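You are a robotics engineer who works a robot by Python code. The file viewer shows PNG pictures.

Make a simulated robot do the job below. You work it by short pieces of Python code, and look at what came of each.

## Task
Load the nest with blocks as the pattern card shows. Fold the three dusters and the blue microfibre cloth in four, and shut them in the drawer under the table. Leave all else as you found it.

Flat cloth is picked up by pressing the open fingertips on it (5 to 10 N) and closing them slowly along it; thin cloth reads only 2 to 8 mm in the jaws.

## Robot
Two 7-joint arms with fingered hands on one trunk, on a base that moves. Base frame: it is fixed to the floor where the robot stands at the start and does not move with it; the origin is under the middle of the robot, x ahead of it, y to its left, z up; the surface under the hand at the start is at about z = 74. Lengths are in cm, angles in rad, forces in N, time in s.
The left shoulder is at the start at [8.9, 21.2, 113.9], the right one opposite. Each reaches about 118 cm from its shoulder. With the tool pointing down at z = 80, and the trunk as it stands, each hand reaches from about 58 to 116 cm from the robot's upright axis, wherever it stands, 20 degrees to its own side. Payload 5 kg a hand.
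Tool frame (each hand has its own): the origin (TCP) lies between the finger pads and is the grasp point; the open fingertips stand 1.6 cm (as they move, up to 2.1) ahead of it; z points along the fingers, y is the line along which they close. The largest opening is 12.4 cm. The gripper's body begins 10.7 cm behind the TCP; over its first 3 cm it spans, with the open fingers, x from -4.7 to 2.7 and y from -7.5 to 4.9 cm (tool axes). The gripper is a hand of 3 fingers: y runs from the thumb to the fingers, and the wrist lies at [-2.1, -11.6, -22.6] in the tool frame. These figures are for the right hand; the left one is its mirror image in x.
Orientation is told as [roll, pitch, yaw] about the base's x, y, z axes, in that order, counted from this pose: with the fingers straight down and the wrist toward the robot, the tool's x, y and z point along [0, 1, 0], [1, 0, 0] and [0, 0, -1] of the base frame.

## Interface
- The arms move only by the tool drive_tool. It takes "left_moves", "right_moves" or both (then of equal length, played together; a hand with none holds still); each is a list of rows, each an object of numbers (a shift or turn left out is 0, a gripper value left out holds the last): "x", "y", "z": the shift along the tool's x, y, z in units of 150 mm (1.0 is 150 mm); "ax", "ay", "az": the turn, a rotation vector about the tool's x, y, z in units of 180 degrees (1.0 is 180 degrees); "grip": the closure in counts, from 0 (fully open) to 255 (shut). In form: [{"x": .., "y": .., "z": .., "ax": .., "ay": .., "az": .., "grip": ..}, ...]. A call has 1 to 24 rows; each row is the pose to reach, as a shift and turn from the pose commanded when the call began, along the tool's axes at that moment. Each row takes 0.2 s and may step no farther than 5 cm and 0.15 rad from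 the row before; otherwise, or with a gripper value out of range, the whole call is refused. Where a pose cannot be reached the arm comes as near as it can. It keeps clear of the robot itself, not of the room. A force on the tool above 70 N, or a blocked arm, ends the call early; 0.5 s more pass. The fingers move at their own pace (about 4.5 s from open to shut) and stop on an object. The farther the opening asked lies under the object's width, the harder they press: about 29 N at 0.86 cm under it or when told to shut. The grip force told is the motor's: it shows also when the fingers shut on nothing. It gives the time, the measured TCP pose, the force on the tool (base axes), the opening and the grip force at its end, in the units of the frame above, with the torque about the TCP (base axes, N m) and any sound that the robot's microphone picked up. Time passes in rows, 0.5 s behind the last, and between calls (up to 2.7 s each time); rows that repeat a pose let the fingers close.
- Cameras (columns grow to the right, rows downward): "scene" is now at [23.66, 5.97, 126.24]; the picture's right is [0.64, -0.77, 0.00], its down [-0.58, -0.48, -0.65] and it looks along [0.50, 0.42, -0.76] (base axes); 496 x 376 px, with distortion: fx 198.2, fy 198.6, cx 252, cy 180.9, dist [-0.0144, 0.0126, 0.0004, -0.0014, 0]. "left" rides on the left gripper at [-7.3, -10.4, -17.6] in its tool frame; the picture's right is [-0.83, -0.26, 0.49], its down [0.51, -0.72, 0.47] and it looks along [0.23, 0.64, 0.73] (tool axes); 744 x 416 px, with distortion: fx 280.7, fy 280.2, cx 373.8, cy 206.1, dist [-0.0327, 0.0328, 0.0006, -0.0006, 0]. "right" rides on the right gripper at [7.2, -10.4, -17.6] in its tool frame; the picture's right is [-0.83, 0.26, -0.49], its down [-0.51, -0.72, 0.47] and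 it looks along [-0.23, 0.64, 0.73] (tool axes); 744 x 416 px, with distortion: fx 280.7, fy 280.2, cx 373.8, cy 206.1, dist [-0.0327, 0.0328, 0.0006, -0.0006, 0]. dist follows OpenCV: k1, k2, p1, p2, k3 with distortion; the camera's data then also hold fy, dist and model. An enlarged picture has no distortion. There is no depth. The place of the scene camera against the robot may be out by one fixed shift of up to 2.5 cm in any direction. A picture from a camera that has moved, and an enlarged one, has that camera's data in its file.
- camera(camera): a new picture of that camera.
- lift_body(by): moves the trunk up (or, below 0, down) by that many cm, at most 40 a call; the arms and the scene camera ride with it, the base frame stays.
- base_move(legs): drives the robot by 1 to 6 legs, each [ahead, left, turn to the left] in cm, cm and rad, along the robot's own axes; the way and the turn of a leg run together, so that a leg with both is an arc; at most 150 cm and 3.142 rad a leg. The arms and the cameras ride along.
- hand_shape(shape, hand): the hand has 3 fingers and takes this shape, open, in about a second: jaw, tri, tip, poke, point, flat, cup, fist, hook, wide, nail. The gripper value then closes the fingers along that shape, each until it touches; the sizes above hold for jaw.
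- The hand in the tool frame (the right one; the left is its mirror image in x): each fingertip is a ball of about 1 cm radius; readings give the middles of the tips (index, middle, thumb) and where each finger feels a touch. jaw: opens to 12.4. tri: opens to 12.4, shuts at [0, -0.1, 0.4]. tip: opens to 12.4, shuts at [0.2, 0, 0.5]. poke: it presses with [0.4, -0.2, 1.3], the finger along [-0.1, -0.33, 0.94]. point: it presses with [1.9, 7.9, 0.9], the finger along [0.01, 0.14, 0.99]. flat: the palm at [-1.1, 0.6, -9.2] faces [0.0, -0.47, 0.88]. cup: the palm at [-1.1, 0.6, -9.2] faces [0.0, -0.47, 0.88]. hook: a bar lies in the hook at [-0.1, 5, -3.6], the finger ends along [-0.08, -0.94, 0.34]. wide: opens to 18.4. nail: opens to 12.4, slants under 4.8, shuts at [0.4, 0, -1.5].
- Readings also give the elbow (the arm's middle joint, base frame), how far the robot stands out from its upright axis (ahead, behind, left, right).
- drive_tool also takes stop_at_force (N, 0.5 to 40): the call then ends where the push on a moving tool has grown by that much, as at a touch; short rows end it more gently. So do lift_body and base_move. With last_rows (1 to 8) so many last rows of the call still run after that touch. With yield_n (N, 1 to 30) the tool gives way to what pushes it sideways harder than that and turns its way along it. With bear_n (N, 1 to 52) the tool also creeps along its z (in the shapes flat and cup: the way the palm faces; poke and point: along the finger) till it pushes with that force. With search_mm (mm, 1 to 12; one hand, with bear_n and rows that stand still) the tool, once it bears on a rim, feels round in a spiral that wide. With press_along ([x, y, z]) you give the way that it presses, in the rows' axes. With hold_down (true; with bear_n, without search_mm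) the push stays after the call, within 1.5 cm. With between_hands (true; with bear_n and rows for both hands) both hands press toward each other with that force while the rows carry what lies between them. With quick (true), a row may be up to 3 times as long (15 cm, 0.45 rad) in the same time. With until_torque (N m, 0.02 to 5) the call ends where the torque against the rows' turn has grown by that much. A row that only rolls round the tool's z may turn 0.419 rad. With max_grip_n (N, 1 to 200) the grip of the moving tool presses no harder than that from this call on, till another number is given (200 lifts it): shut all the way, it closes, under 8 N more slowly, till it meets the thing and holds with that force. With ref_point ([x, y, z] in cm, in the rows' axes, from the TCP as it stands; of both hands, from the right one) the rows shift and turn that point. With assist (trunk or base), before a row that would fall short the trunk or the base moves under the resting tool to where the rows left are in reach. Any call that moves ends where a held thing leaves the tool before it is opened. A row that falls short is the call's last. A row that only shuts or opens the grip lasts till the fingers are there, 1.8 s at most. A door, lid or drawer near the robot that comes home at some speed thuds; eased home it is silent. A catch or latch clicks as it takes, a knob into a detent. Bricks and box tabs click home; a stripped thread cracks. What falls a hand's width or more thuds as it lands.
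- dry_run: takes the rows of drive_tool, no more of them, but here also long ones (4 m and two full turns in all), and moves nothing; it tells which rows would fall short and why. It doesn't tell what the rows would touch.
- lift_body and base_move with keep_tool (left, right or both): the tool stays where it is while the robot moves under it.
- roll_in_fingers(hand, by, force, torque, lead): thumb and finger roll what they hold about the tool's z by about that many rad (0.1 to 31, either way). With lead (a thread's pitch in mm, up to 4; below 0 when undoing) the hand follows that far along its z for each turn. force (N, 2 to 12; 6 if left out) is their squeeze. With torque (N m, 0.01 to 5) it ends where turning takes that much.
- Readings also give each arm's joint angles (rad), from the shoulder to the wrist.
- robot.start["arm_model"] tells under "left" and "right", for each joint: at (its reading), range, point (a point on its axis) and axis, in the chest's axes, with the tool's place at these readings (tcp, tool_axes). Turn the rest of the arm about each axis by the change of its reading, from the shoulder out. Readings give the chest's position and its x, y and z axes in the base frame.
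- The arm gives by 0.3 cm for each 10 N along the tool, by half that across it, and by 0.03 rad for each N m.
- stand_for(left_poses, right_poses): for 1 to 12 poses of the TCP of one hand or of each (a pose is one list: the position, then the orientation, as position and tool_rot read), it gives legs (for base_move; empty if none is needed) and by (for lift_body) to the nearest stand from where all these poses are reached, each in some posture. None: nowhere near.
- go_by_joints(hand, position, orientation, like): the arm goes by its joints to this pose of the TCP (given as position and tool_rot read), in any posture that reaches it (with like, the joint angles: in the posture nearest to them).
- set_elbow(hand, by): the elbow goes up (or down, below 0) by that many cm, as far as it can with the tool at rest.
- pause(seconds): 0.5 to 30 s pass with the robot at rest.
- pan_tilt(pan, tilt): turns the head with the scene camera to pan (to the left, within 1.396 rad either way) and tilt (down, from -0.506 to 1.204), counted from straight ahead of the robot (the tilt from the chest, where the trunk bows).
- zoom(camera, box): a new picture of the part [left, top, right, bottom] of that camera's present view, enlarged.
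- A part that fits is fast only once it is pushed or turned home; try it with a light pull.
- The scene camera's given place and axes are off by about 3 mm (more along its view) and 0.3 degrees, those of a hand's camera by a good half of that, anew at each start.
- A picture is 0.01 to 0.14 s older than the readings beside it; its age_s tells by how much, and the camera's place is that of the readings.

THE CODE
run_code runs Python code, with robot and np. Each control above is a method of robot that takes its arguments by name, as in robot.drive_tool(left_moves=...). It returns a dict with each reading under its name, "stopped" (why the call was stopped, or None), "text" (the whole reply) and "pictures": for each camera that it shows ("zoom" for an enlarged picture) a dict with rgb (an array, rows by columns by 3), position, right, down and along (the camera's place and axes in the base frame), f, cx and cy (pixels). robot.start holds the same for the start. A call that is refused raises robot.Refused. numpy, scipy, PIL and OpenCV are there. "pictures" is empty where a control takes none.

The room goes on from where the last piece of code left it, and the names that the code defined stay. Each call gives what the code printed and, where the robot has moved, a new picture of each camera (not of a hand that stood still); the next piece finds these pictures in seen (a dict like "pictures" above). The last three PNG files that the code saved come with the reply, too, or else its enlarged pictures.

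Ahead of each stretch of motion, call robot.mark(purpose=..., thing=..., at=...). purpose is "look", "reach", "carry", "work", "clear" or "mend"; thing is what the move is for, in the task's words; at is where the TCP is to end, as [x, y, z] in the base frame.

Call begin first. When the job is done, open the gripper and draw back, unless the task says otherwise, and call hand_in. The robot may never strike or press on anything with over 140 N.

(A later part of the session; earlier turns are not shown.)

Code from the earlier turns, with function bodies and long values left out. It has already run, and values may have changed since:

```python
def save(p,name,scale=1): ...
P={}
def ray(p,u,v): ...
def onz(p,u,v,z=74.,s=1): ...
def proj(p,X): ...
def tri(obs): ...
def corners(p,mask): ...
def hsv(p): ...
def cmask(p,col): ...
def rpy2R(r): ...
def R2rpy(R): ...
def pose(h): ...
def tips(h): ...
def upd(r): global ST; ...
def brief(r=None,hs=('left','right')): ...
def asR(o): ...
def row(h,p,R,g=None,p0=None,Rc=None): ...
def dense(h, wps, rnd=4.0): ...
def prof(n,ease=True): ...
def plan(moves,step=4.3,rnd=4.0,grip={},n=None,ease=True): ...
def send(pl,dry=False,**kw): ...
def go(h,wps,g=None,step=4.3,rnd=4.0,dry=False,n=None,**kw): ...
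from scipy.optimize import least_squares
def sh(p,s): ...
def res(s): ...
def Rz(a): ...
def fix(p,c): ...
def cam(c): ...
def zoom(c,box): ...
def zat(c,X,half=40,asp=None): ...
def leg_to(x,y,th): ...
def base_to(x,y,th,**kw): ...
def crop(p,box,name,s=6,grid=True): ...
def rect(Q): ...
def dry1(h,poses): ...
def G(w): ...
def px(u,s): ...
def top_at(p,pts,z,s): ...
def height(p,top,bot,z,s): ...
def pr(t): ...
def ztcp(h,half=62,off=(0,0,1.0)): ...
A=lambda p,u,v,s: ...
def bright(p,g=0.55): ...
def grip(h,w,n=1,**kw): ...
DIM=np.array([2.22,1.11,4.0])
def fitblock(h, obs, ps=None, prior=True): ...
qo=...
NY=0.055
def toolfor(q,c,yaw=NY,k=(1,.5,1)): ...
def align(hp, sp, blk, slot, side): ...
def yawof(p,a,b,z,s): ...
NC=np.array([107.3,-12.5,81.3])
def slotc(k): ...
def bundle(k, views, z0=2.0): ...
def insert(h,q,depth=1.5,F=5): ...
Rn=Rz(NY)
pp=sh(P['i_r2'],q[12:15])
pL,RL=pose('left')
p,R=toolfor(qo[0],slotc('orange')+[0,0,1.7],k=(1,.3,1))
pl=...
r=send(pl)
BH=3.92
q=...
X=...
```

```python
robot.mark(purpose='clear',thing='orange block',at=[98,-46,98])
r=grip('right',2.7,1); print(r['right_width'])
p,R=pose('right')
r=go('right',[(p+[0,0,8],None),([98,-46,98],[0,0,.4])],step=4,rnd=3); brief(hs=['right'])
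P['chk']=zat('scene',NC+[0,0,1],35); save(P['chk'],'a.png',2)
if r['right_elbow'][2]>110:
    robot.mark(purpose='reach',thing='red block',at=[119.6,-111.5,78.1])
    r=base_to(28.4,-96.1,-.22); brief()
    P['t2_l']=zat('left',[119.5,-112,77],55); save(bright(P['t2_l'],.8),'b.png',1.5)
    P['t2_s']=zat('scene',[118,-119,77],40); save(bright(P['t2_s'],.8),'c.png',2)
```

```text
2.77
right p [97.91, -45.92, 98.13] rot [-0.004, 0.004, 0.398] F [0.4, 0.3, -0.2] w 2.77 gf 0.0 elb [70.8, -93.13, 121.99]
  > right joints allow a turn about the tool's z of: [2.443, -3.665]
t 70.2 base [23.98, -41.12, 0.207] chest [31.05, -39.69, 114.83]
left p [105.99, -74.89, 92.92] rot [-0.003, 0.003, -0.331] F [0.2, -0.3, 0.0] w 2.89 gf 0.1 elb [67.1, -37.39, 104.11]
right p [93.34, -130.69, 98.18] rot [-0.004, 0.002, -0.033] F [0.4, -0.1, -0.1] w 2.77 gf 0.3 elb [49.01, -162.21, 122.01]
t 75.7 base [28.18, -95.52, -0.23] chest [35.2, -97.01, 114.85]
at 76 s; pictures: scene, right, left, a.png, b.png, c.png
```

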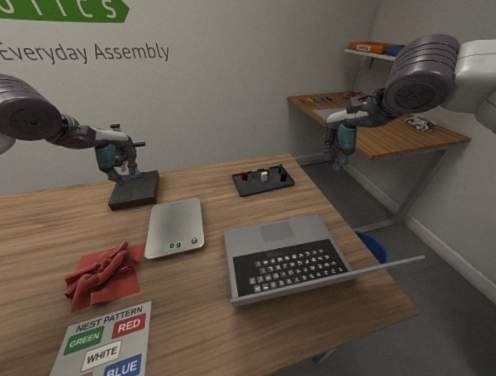

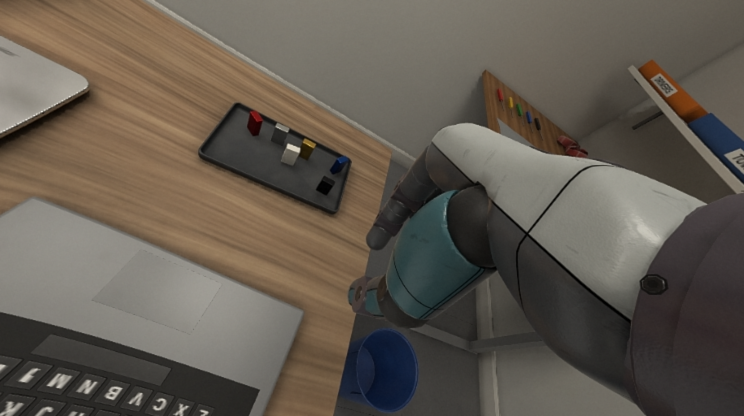

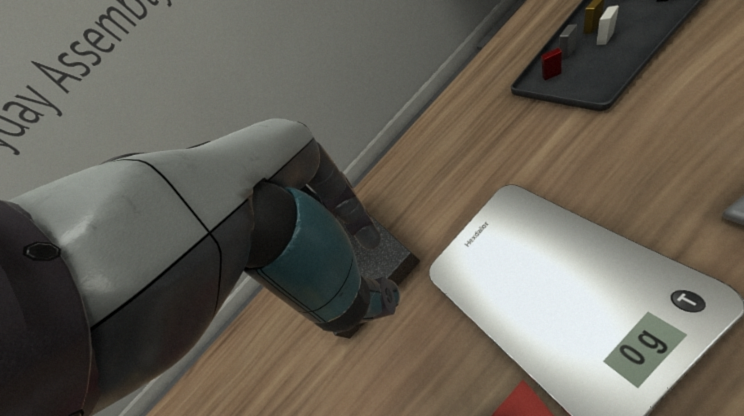

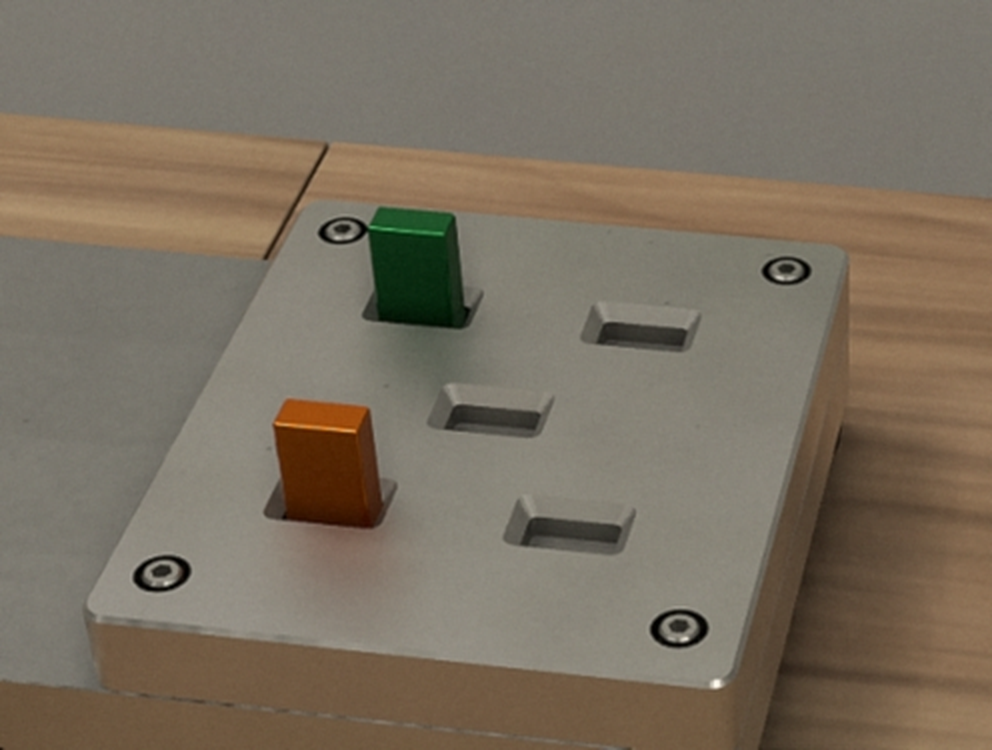

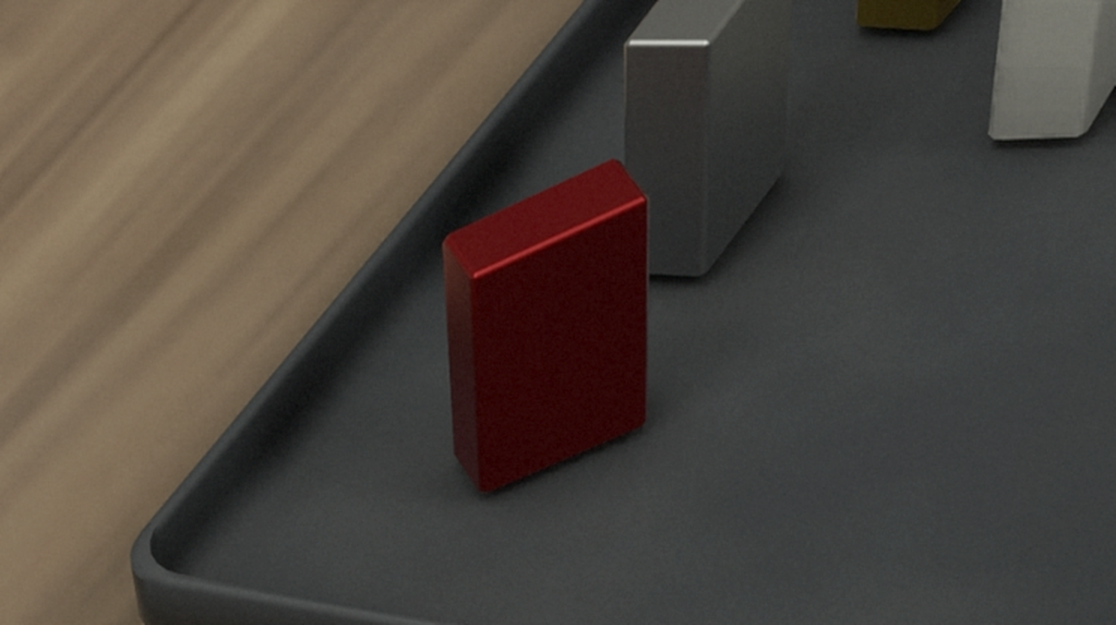

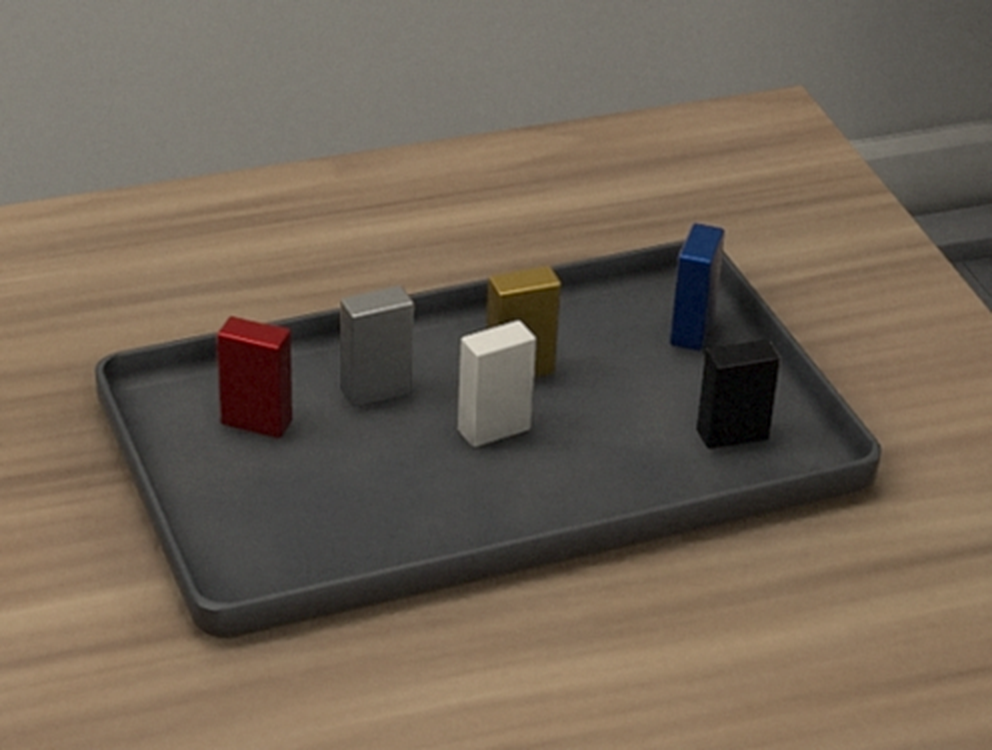

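```python
print(pr(rect(top_at(P['t2_l'],[(473,279),(650,198),(618,156),(441,238)],78.4,1.5))))
r=go('left',[([115,-104,90],[0,0,-.56]),([119.65,-111.5,86],[0,0,-.59]),([119.65,-111.5,82],None)],step=3.6,rnd=2); brief(hs=['left']); print(r['left_fingertips'])
P['k_l']=ztcp('left',85,(0,0,2)); save(bright(P['k_l'],.75),'a.png',1.5)
P['k_r']=zat('right',[119.6,-111.5,80],55); save(bright(P['k_r'],.75),'b.png',1.5)
P['k_s']=zat('scene',[119.6,-111.5,80],22); save(bright(P['k_s'],.75),'c.png',2)
print('tips',proj(P['k_l'],tips('left'))*1.5, proj(P['k_r'],tips('left'))*1.5, proj(P['k_s'],tips('left'))*2)
```

```text
[ 119.789 -112.113   78.4  ] L2.29 W1.15 yaw-0.592
left p [119.61, -111.66, 82.0] rot [0.002, 0.002, -0.588] F [-0.1, -0.1, 0.7] w 2.89 gf 0.0 elb [85.08, -69.0, 95.11]
  > left joints allow a turn about the tool's z of: [1.571, -2.443]
t 78.9 base [28.18, -95.55, -0.23] chest [35.17, -97.12, 114.91]
[[-0.19, 2.41, 0.45], [1.16, -0.49, -5.67], [0.02, -2.49, 0.37]]
tips [[460.196 100.618]
 [ 92.554 166.494]
 [554.837 465.216]] [[ 730.784  241.539]
 [ 604.981 -125.147]
 [ 441.039  258.847]] [[558.927 229.301]
 [417.692   2.793]
 [443.679 371.031]]
at 79 s; pictures: scene, left, a.png, b.png, c.png
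```

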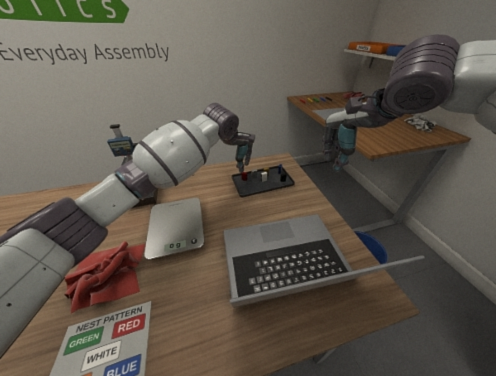

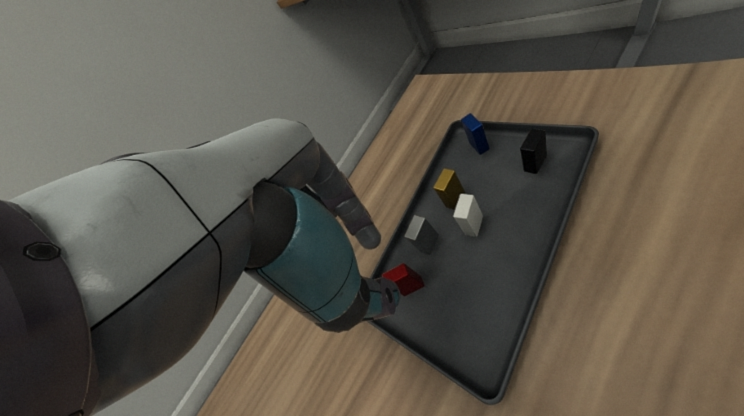

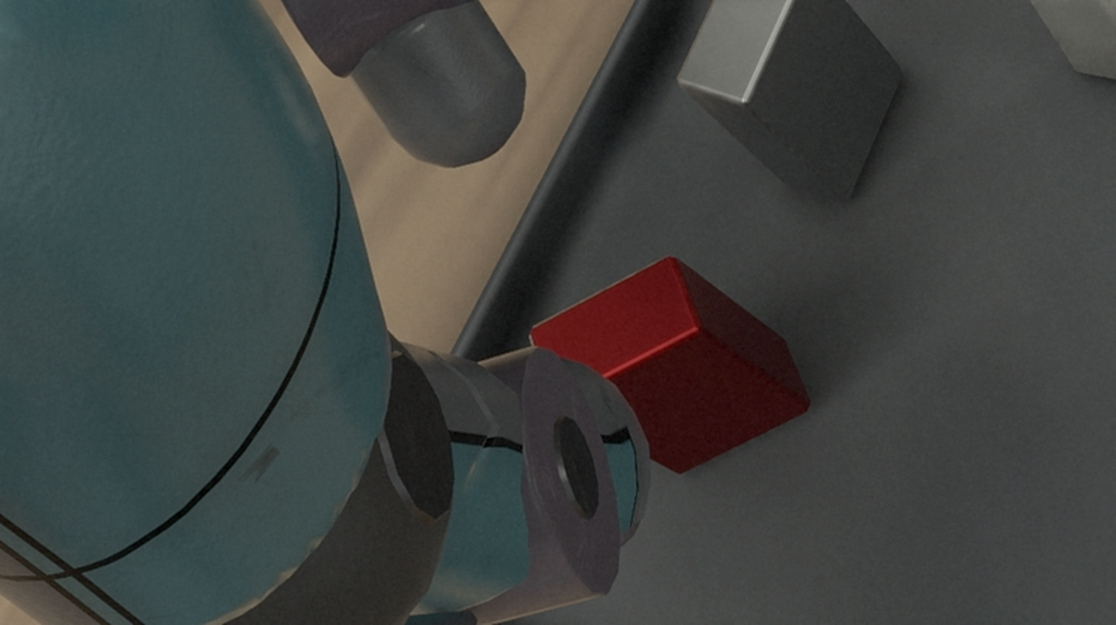

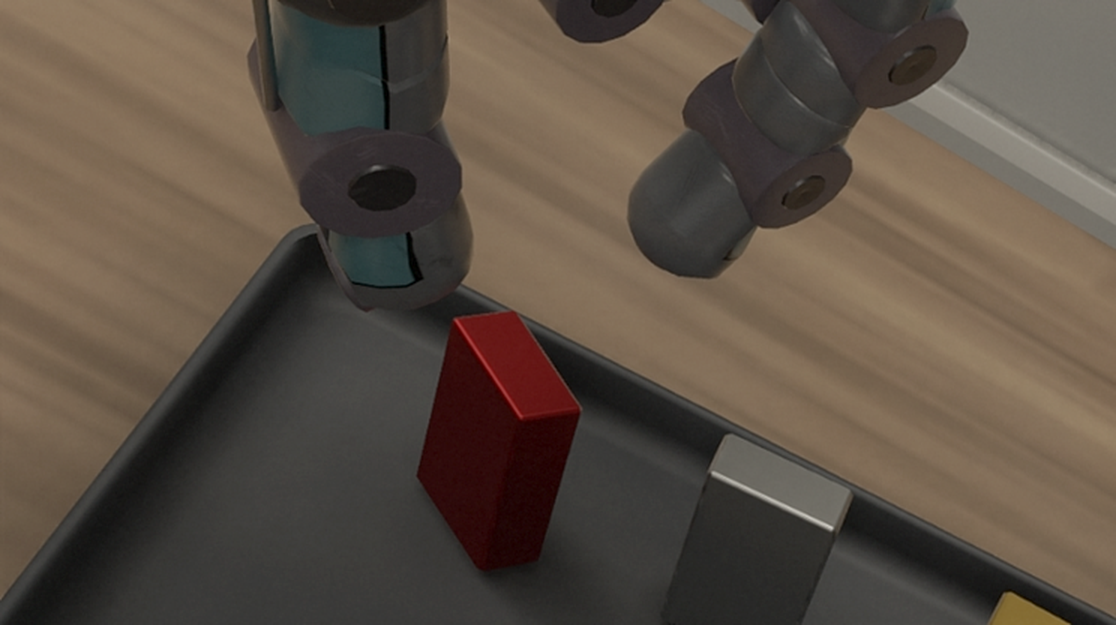

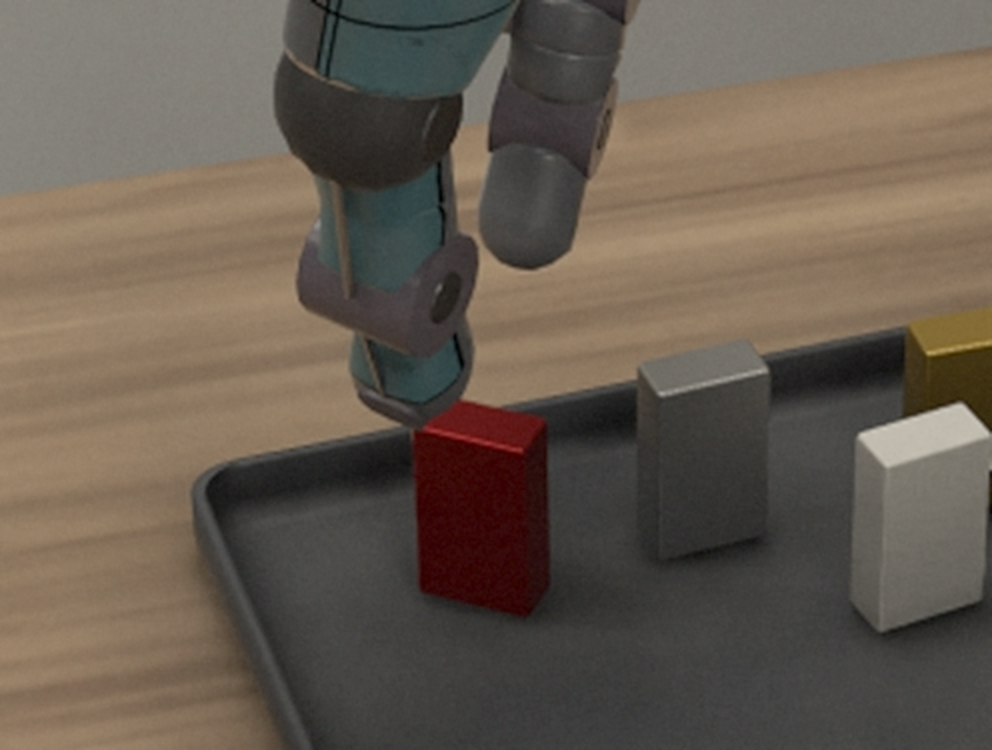

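```python
def pickfit(h,guess,views):
    T=tips(h)
    def f(q):
        Rb=Rz(q[3]); o=[]
        for i,(pic,s,bd,td) in enumerate(views):
            t=q[4+3*i:7+3*i]; pp=sh(pic,t)
            pts=[(q[:3]+Rb@np.array([a[1]*DIM[1]/2,a[0]*DIM[0]/2,(a[2]-1)*BH]),uv,.03) for a,uv in bd.items()]
            pts+=[(T[a],uv,.06) for a,uv in td.items()]
            for X,uv,sg in pts:
                o+=list((proj(pp,X)[0]-[px(uv[0],s),px(uv[1],s)])*np.linalg.norm(X-pp['position'])/pic['f']/sg)
            o+=list(t/0.5)
        return o
    s=least_squares(f,np.r_[guess,np.zeros(3*len(views))])
    cov=np.linalg.inv(s.jac.T@s.jac); print('top centre',s.x[:3],'yaw',s.x[3],'sd',np.sqrt(np.diag(cov))[:4],'\ncam',s.x[4:],'rms',np.sqrt(np.mean(np.square(s.fun))).round(2))
    return s.x[:4]
def pick(h,b,close=True):
    sg=1 if h=='left' else -1
    yaw=b[3]+sg*0.02; R=rpy2R([0,0,yaw]); p=b[:3]+R@np.array([sg*.15,0.03,0.3])
    r=go(h,[(p+[0,0,2.3],R),(p,R)],step=1.4,rnd=.6,stop_at_force=3); brief(hs=[h])
    if close and not r['stopped']:
        r=grip(h,0,2,max_grip_n=12); brief(hs=[h])
b=pickfit('left',[119.6,-111.6,78.4,-.59],[
 (P['k_l'],1.5,{(-1,-1,1):(700,329),(-1,1,1):(676,255),(1,1,1):(529,332),(-1,-1,0):(812,406),(1,-1,0):(681,474)},{0:(449,89),2:(552,449)}),
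 (P['k_r'],1.5,{(1,-1,1):(452,318),(-1,-1,1):(519,421),(-1,1,1):(582,411),(1,1,1):(514,309),(-1,-1,0):(484,572)},{0:(690,215),2:(404,240)}),
 (P['k_s'],2,{(1,-1,1):(414,432),(-1,-1,1):(524,453),(-1,1,1):(548,421),(-1,-1,0):(528,616)},{0:(528,217),2:(413,362)})])
if np.linalg.norm(b[:3]-[119.6,-111.6,78.4])<1:
    pick('left',b)
    save(bright(zat('right',[119.6,-111.5,78],55),.75),'a.png',1.5)
```

```text
top centre [ 119.506 -111.745   78.524] yaw -0.5746994073380155 sd [0.077 0.025 0.08  0.007] 
cam [-0.188  0.084  0.003 -0.352 -0.791  0.36  -1.029 -0.347  0.383] rms 0.99
left p [119.62, -111.63, 78.19] rot [0.001, 0.002, -0.56] F [0.1, -0.2, 0.6] w 2.89 gf 0.0 elb [84.29, -69.09, 93.29]
  > left joints allow a turn about the tool's z of: [1.571, -2.269]
t 80.8 base [28.17, -95.54, -0.23] chest [35.18, -97.1, 114.91]
left p [119.62, -111.63, 78.19] rot [0.001, 0.002, -0.56] F [0.0, -0.1, 0.4] w 1.01 gf 11.8 elb [84.29, -69.09, 93.29]
  > left_mean force: [0.03, -0.11, 0.53]
  > left_touch: [[-0.2, 0.45, 0.5], -, [-0.06, -0.64, 0.21]]
  > right_mean force: [0.46, -0.29, -0.08]
  > left joints allow a turn about the tool's z of: [1.571, -2.269]
t 82.8 base [28.17, -95.54, -0.23] chest [35.18, -97.1, 114.91]
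at 83 s; pictures: scene, left, a.png
```

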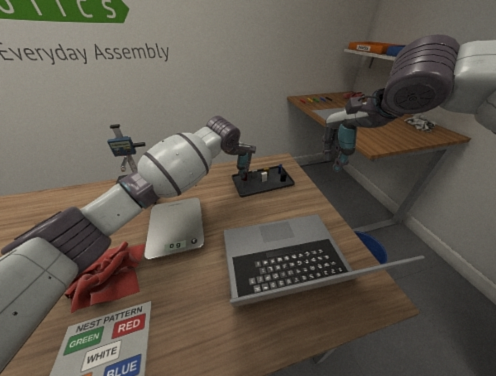

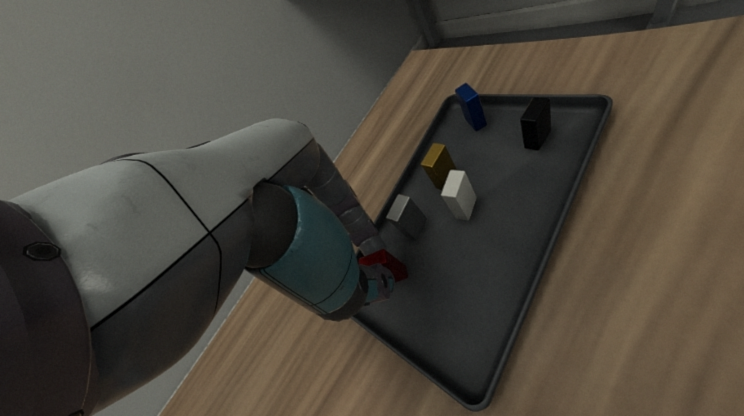

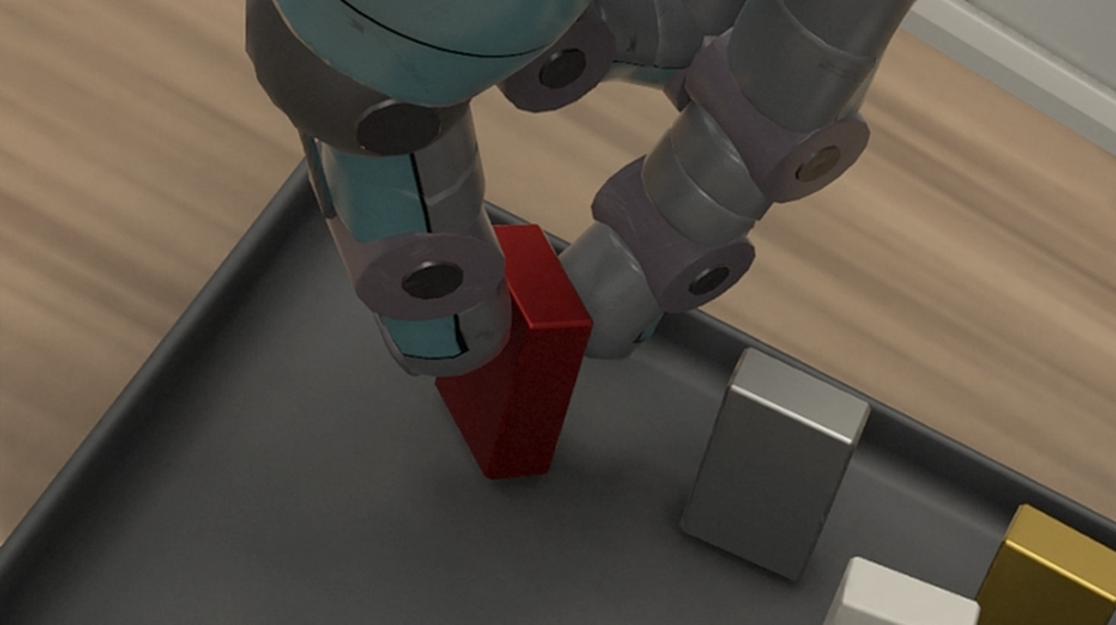

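```python
robot.mark(purpose='reach',thing='blue block',at=[121.5,-127.3,78.2])
pL,RL=pose('left')
pl=plan({'left':[(pL+[0,0,9],None),([102,-84,92],[0,0,-.3])],'right':[([108,-131,97],[0,0,.55]),([121.5,-127.3,88],[0,0,1.0]),([121.5,-127.3,82],None)]},step=3.4,rnd=2.5)
r=send(pl); brief(); print(r['right_fingertips'])
P['k_r']=ztcp('right',85,(0,0,2)); save(bright(P['k_r'],.75),'a.png',1.5)
P['k_l']=zat('left',[121.5,-127.5,80],50); save(bright(P['k_l'],.75),'b.png',1.5)
P['k_s']=zat('scene',[121.5,-127.5,80],22); save(bright(P['k_s'],.75),'c.png',2)
print('tips',proj(P['k_r'],tips('right'))*1.5, proj(P['k_l'],tips('right'))*1.5, proj(P['k_s'],tips('right'))*2)
```

```text
left p [101.88, -83.97, 91.85] rot [-0.005, -0.002, -0.3] F [0.1, -0.2, 0.1] w 0.94 gf 12.4 elb [71.19, -41.59, 100.32]
right p [121.51, -127.19, 82.03] rot [0.002, 0.0, 0.998] F [0.4, -0.2, 0.0] w 2.77 gf 0.0 elb [73.09, -142.4, 108.69]
  > left_touch: [[-0.24, 0.58, 0.51], -, [-0.08, -0.59, 0.35]]
  > left joints allow a turn about the tool's z of: [3.84, -2.094]
  > right joints allow a turn about the tool's z of: [2.793, -0.349]
t 86.1 base [28.18, -95.54, -0.23] chest [35.23, -97.08, 114.82]
[[0.22, 2.37, 0.45], [-1.35, -0.48, -5.68], [-0.04, -2.6, 0.42]]
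tips [[ 652.72   104.555]
 [1047.253  176.757]
 [ 558.167  480.7  ]] [[ 345.308   88.026]
 [ 534.528 -640.92 ]
 [ 773.183 -151.728]] [[356.408 292.5  ]
 [556.123  -9.773]
 [619.173 333.234]]
at 86 s; pictures: scene, right, left, a.png, b.png, c.png
```

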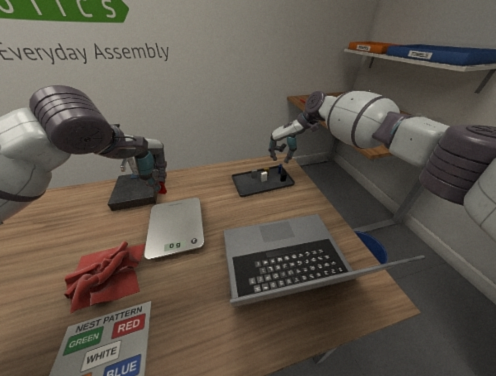

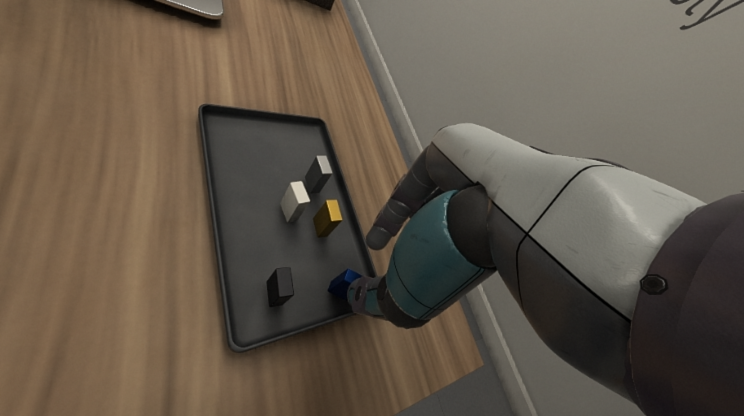

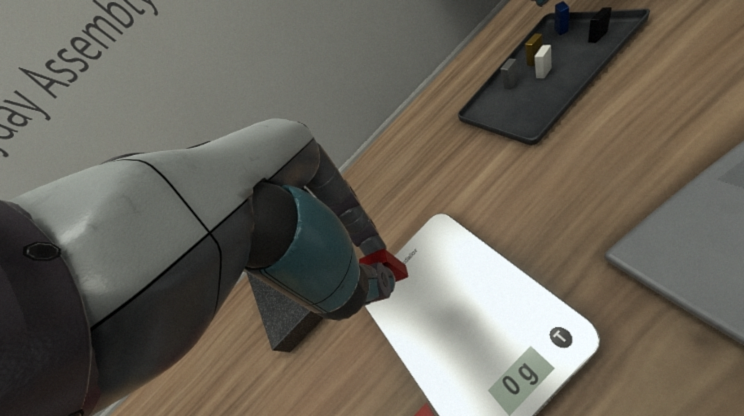

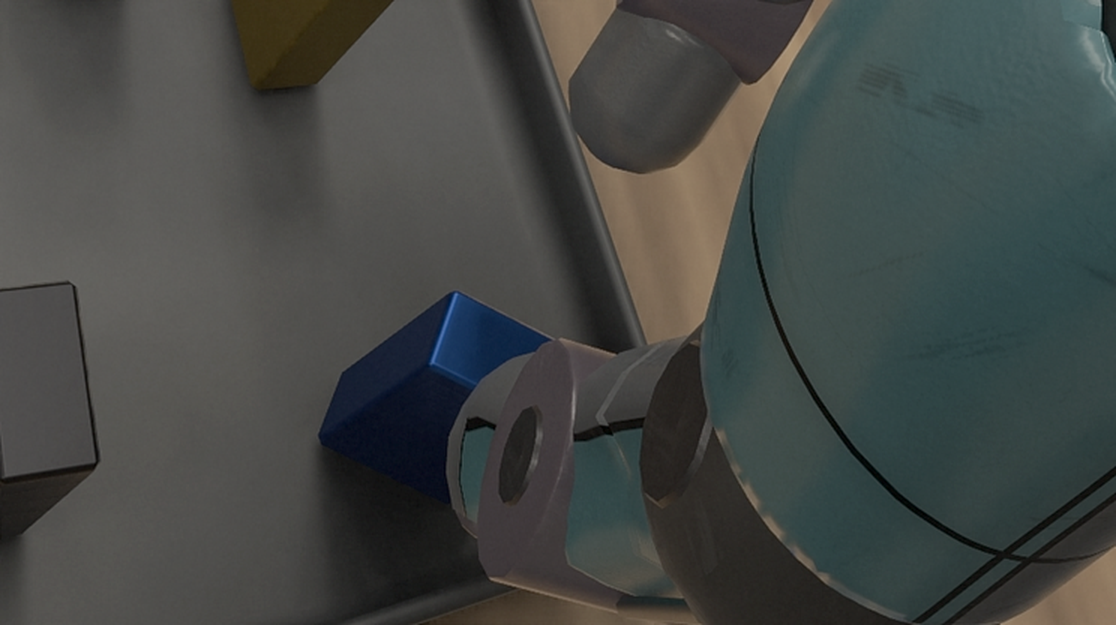

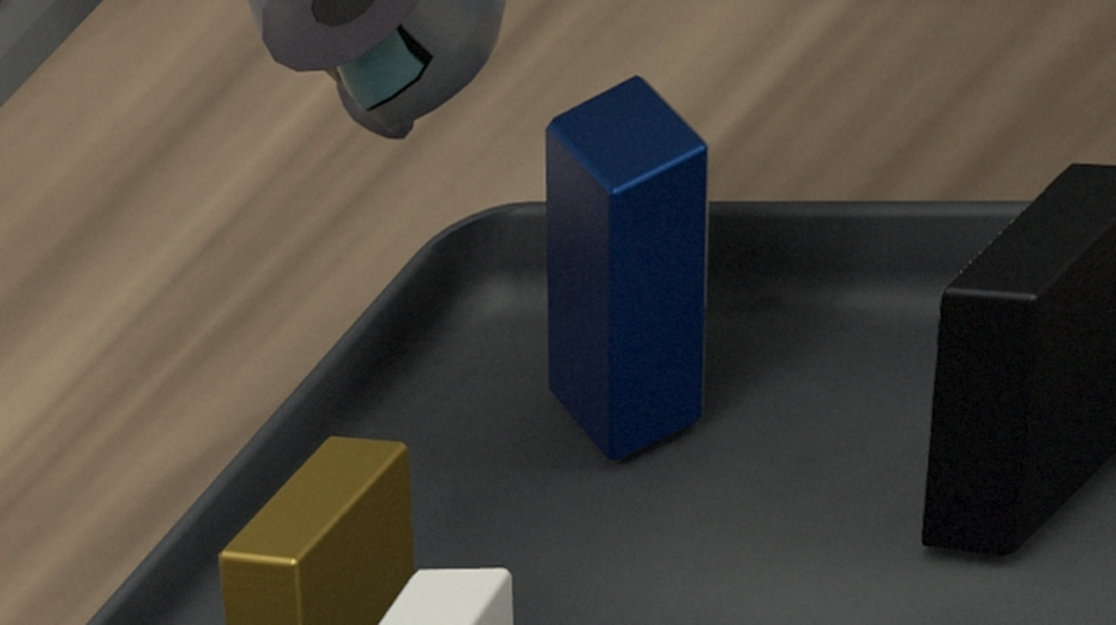

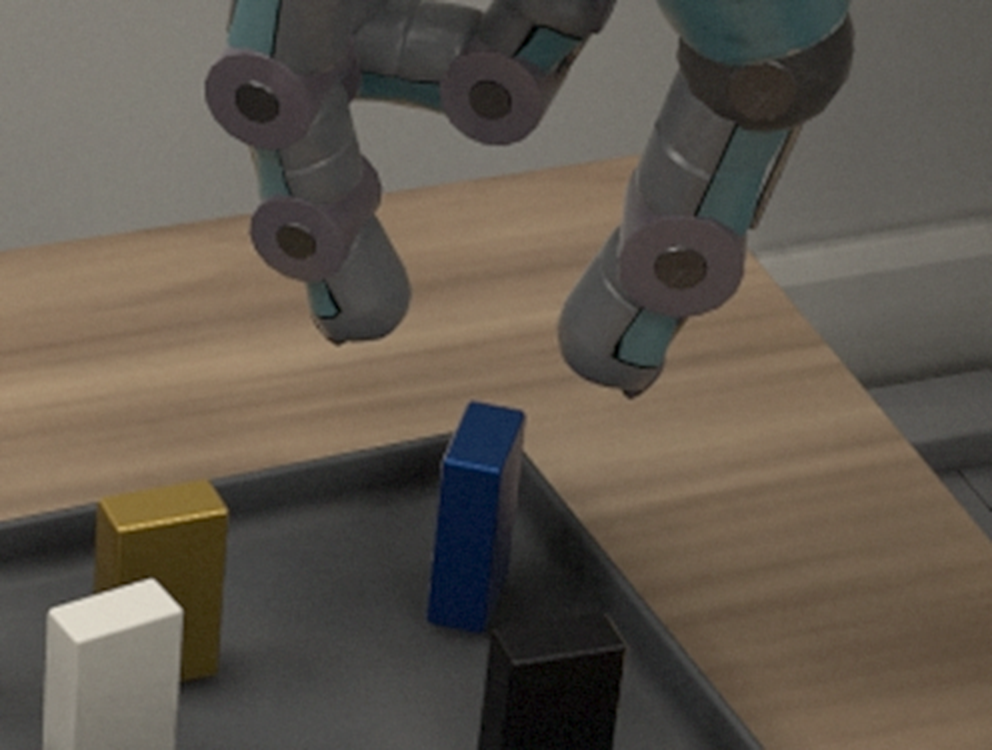

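```python
b=pickfit('right',[121.5,-127.3,78.4,1.0],[
 (P['k_r'],1.5,{(1,-1,1):(429,365),(1,1,1):(454,290),(1,-1,0):(317,441),(1,1,0):(341,372)},{0:(646,97),2:(548,450)}),
 (P['k_l'],1.5,{(1,1,1):(613,195),(1,-1,1):(709,146),(-1,-1,1):(637,72),(-1,1,1):(544,124),(1,1,0):(614,463)},{0:(405,20)}),
 (P['k_s'],2,{(1,1,1):(442,463),(1,-1,1):(501,472),(-1,-1,1):(526,411),(-1,1,1):(470,401),(1,1,0):(428,624)},{0:(361,291),2:(614,332)})])
if np.linalg.norm(b[:3]-[121.5,-127.3,78.4])<1:
    pick('right',b)
    save(bright(zat('scene',[121.5,-127.5,78],22),.75),'a.png',2)
```

```text
top centre [ 121.66  -127.623   78.413] yaw 1.0164982723378841 sd [0.042 0.031 0.041 0.006] 
cam [-0.307 -0.379  0.519  0.619  0.424 -0.534 -0.579  0.205  0.286] rms 0.86
right p [121.79, -127.73, 78.1] rot [0.002, -0.002, 0.998] F [0.2, 0.0, 0.1] w 2.77 gf 0.1 elb [73.51, -141.21, 106.4]
  > left_touch: [[-0.15, 0.6, 0.59], -, [-0.11, -0.64, 0.28]]
  > right joints allow a turn about the tool's z of: [2.793, -0.175]
t 88.2 base [28.18, -95.54, -0.23] chest [35.2, -97.1, 114.82]
right p [121.79, -127.73, 78.08] rot [0.002, 0.0, 0.998] F [0.4, -0.1, 0.1] w 0.7 gf 12.1 elb [73.48, -141.2, 106.33]
  > left_mean force: [0.08, -0.32, 0.04]
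  > left_touch: [[-0.16, 0.57, 0.41], -, [-0.08, -0.57, 0.28]]
  > right_mean force: [0.26, -0.01, 0.24]
  > right_touch: [[0.2, 0.58, 0.5], -, [-0.03, -0.59, 0.4]]
  > right joints allow a turn about the tool's z of: [2.793, -0.175]
t 90.2 base [28.17, -95.54, -0.23] chest [35.21, -97.11, 114.82]
at 90 s; pictures: scene, right, a.png
```

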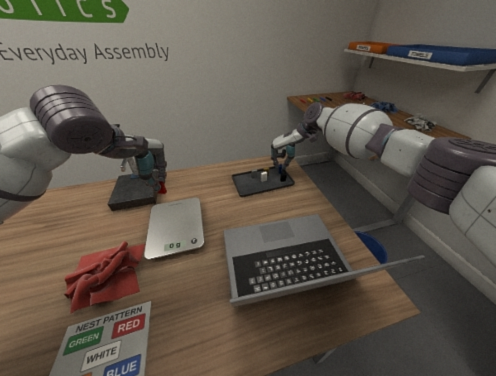

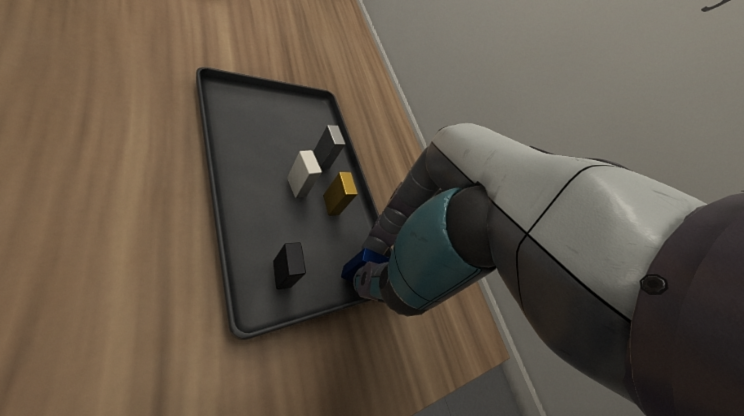

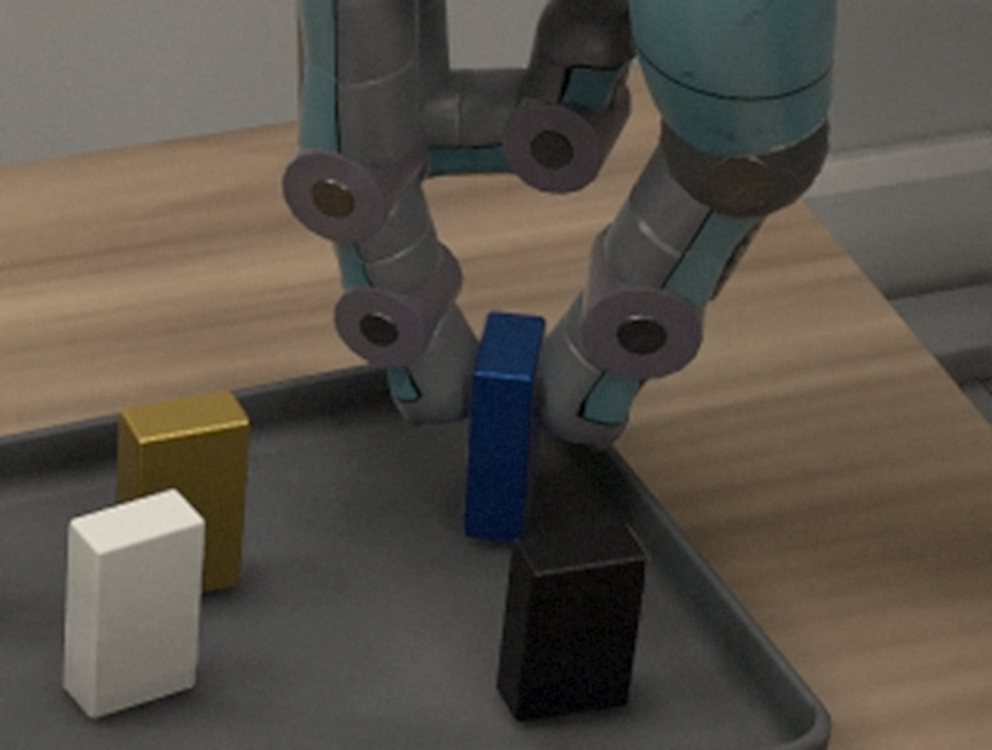

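```python
robot.mark(purpose='carry',thing='red and blue blocks',at=list(slotc('red')+[0.9,.25,1.8]))
p,R=pose('right')
r=go('right',[(p+[0,0,10],None),([94,-131,98],[0,0,-.2])],step=3.8,rnd=3); brief(hs=['right'])
if r['right_elbow'][2]>108:
    r=base_to(24,-42,.2); brief()
    p=slotc('red')+[.95,.25,4.6]; R=rpy2R([0,-.04,.095])
    r=go('left',[(p+[-6,3,6],R),(p+[0,0,4.5],R),(p,R)],step=3.6,rnd=2); brief(hs=['left'])
    X=slotc('red')+[0,0,1.3]
    P['i_l']=ztcp('left',75,(0,0,3.5)); save(bright(P['i_l'],.75),'a.png',1.5)
    P['i_s']=zat('scene',X,22); save(bright(P['i_s'],.75),'b.png',2)
    P['i_r']=zat('right',X,60); save(bright(P['i_r'],.75),'c.png',1.5)
```

```text
right p [93.93, -131.06, 97.91] rot [-0.002, -0.002, -0.197] F [0.4, -0.1, 0.0] w 0.7 gf 11.7 elb [50.2, -161.42, 123.59]
  > left_touch: [[-0.23, 0.62, 0.53], -, [-0.12, -0.51, 0.33]]
  > right_touch: [[0.2, 0.64, 0.51], -, [0.12, -0.62, 0.41]]
  > right joints allow a turn about the tool's z of: [2.269, -3.84]
t 93.8 base [28.18, -95.55, -0.23] chest [35.23, -97.12, 114.77]
left p [86.4, -0.58, 91.88] rot [-0.006, 0.0, 0.124] F [0.0, -0.2, -0.1] w 0.94 gf 11.8 elb [40.99, 25.49, 100.59]
right p [98.58, -46.78, 97.95] rot [-0.004, 0.0, 0.229] F [0.3, 0.1, 0.0] w 0.74 gf 12.1 elb [71.31, -92.5, 123.58]
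  > left_touch: [[-0.21, 0.56, 0.46], -, [-0.03, -0.62, 0.26]]
  > right_touch: [[0.26, 0.56, 0.52], -, [0.0, -0.64, 0.4]]
t 99.4 base [23.69, -41.4, 0.198] chest [31.1, -40.05, 114.76]
left p [112.9, -15.16, 85.92] rot [0.0, -0.04, 0.097] F [0.2, -0.1, -0.1] w 0.94 gf 11.6 elb [64.0, 7.99, 95.7]
  > left_touch: [[-0.21, 0.61, 0.49], -, [-0.11, -0.65, 0.37]]
  > right_touch: [[0.23, 0.65, 0.56], -, [0.07, -0.59, 0.38]]
  > left joints allow a turn about the tool's z of: [2.094, -2.443]
t 102.1 base [23.69, -41.39, 0.198] chest [31.13, -40.11, 114.71]
at 102 s; pictures: scene, right, left, a.png, b.png, c.png
```

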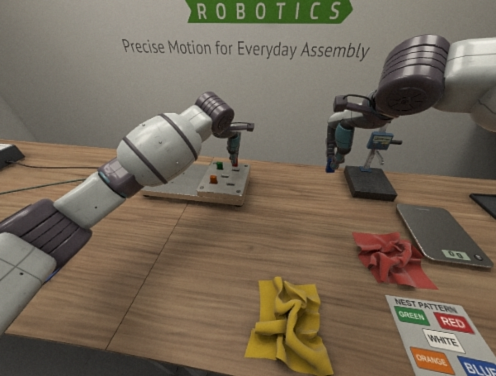

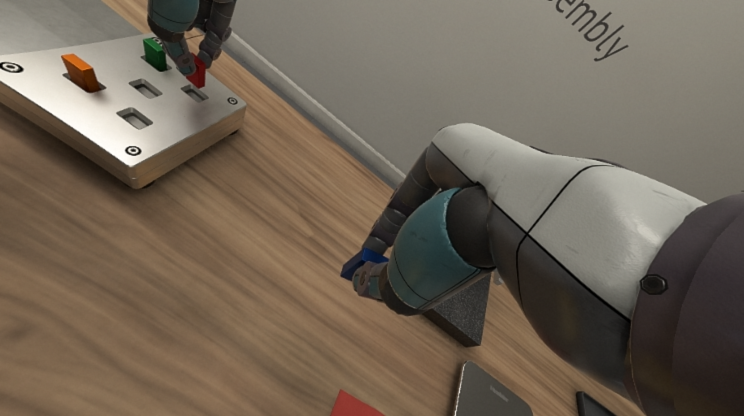

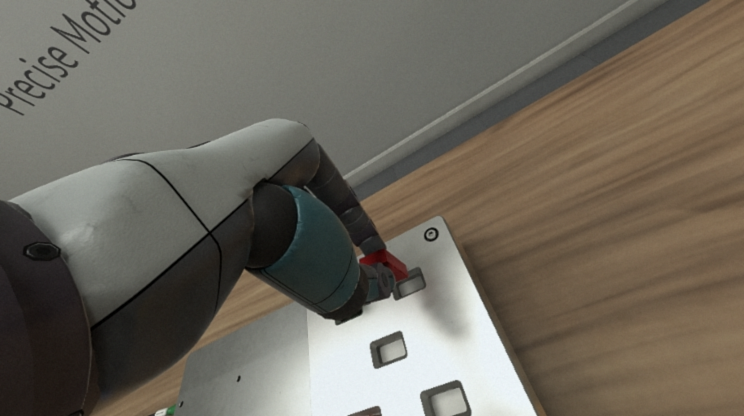

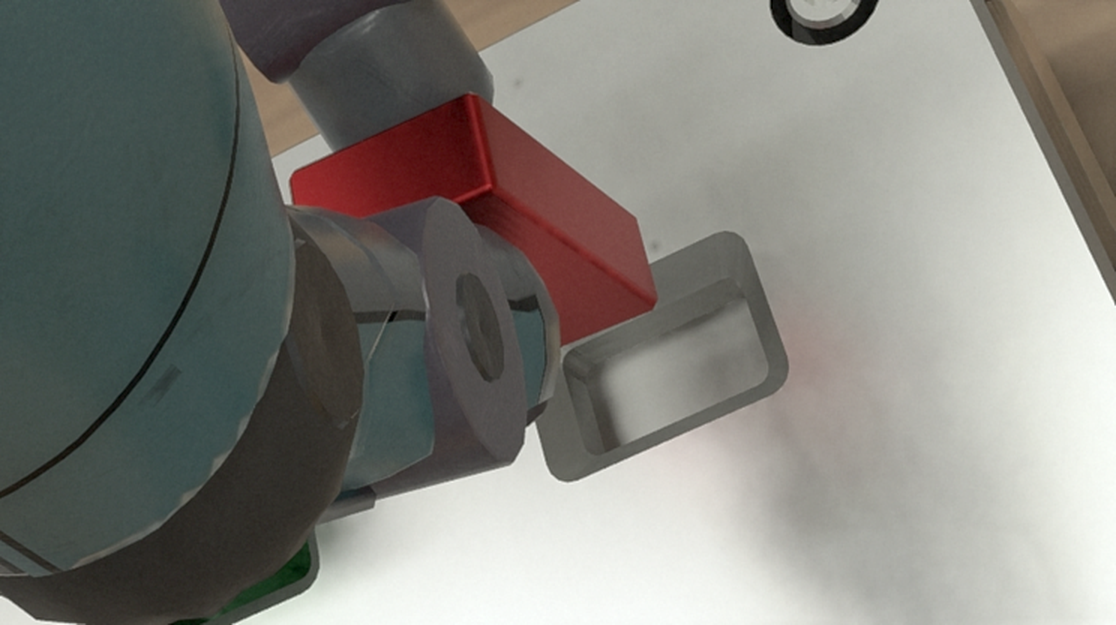

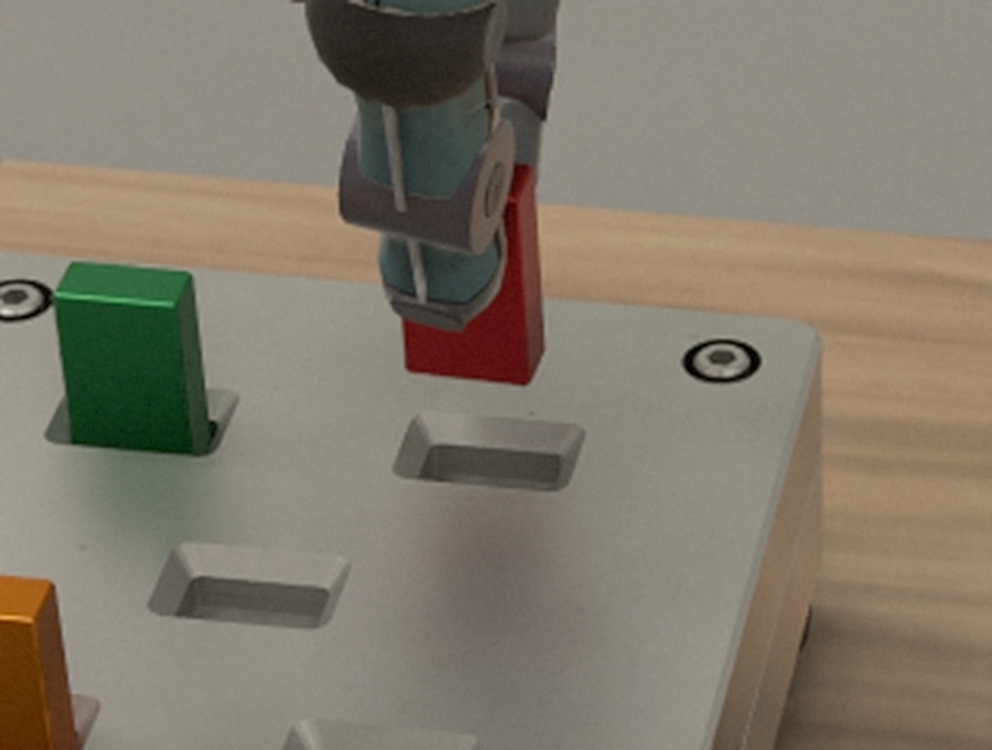

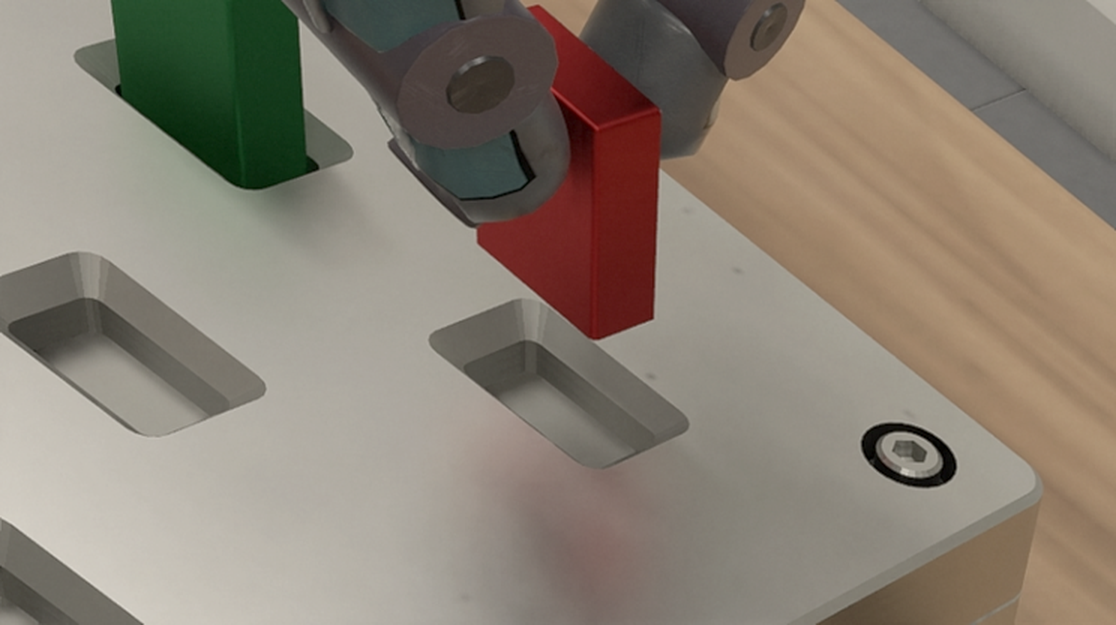

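```python
q=bundle('red',[
 (P['i_l'],1.5,{(-1,-1,0):(659,304),(-1,1,0):(637,219),(-1,-1,1):(494,187),(-1,1,1):(475,90),(1,1,1):(287,175)},{('red',-1,-1):(795,384),('red',-1,1):(738,224),('red',1,-1):(556,489)}),
 (P['i_s'],2,{(-1,-1,0):(530,385),(-1,1,0):(545,350),(1,-1,0):(405,373),(-1,-1,1):(519,201),(-1,1,1):(533,167)},{('red',-1,-1):(564,492),('red',-1,1):(588,424),('red',1,-1):(389,477),('red',1,1):(417,410),('white',-1,-1):(325,629),('white',-1,1):(354,557),('white',1,-1):(145,613),('white',1,1):(179,541)}),
 (P['i_r'],1.5,{(-1,-1,0):(595,341),(-1,1,0):(654,319),(1,-1,0):(477,241),(-1,-1,1):(597,130),(-1,1,1):(662,109),(1,1,1):(538,4)},{('red',-1,-1):(594,473),('red',-1,1):(696,428),('red',1,-1):(423,337),('red',1,1):(527,293),('white',-1,-1):(147,442),('white',-1,1):(274,392),('white',1,1):(87,246)})])
if np.hypot(q[0],q[1])<1.2 and np.abs(q[3:6]).max()<.09:
    z0=insert('left',q,depth=1.55)
    P['j_l2']=zat('right',slotc('red')+[0,0,1.3],60); save(bright(P['j_l2'],.75),'a.png',1.5)
    X=slotc('red')+Rz(NY)@np.array([-.55,-1.11,2.92]); print(proj(sh(P['j_l2'],q[12:15]),X)*1.5)
```

```text
block off (nest axes) [0.312 0.231 1.658] rot [ 0.008 -0.04  -0.049] sd [0.029 0.021 0.031 0.004 0.005 0.007] 
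cam [-0.775  0.263  0.102  0.037 -0.228  0.26  -0.33  -0.208  0.439] rms 0.96
STOPPED: stopped in row 9 (left hand): the force on the tool changed by as much as was asked; the commanded pose now lies on the row's line, as far along as the tool got
left p [112.71, -15.36, 83.12] rot [-0.003, -0.002, 0.145] F [0.2, -0.1, 0.9] w 0.97 gf 12.4 elb [64.1, 7.4, 94.89]
  > left_touch: [[-0.15, 0.61, 0.58], -, [-0.08, -0.59, 0.28]]
  > right_touch: [[0.14, 0.58, 0.53], -, [0.08, -0.57, 0.36]]
  > left joints allow a turn about the tool's z of: [2.094, -2.269]
  > stopped in row 9 (left hand): the force on the tool changed by as much as was asked; the commanded pose now lies on the row's line, as far along as the tool got
t 104.9 base [23.7, -41.39, 0.198] chest [31.1, -40.09, 114.71]
depth below plate 1.1442880447302883
[[599.655 293.409]]
at 105 s; pictures: scene, left, a.png
```

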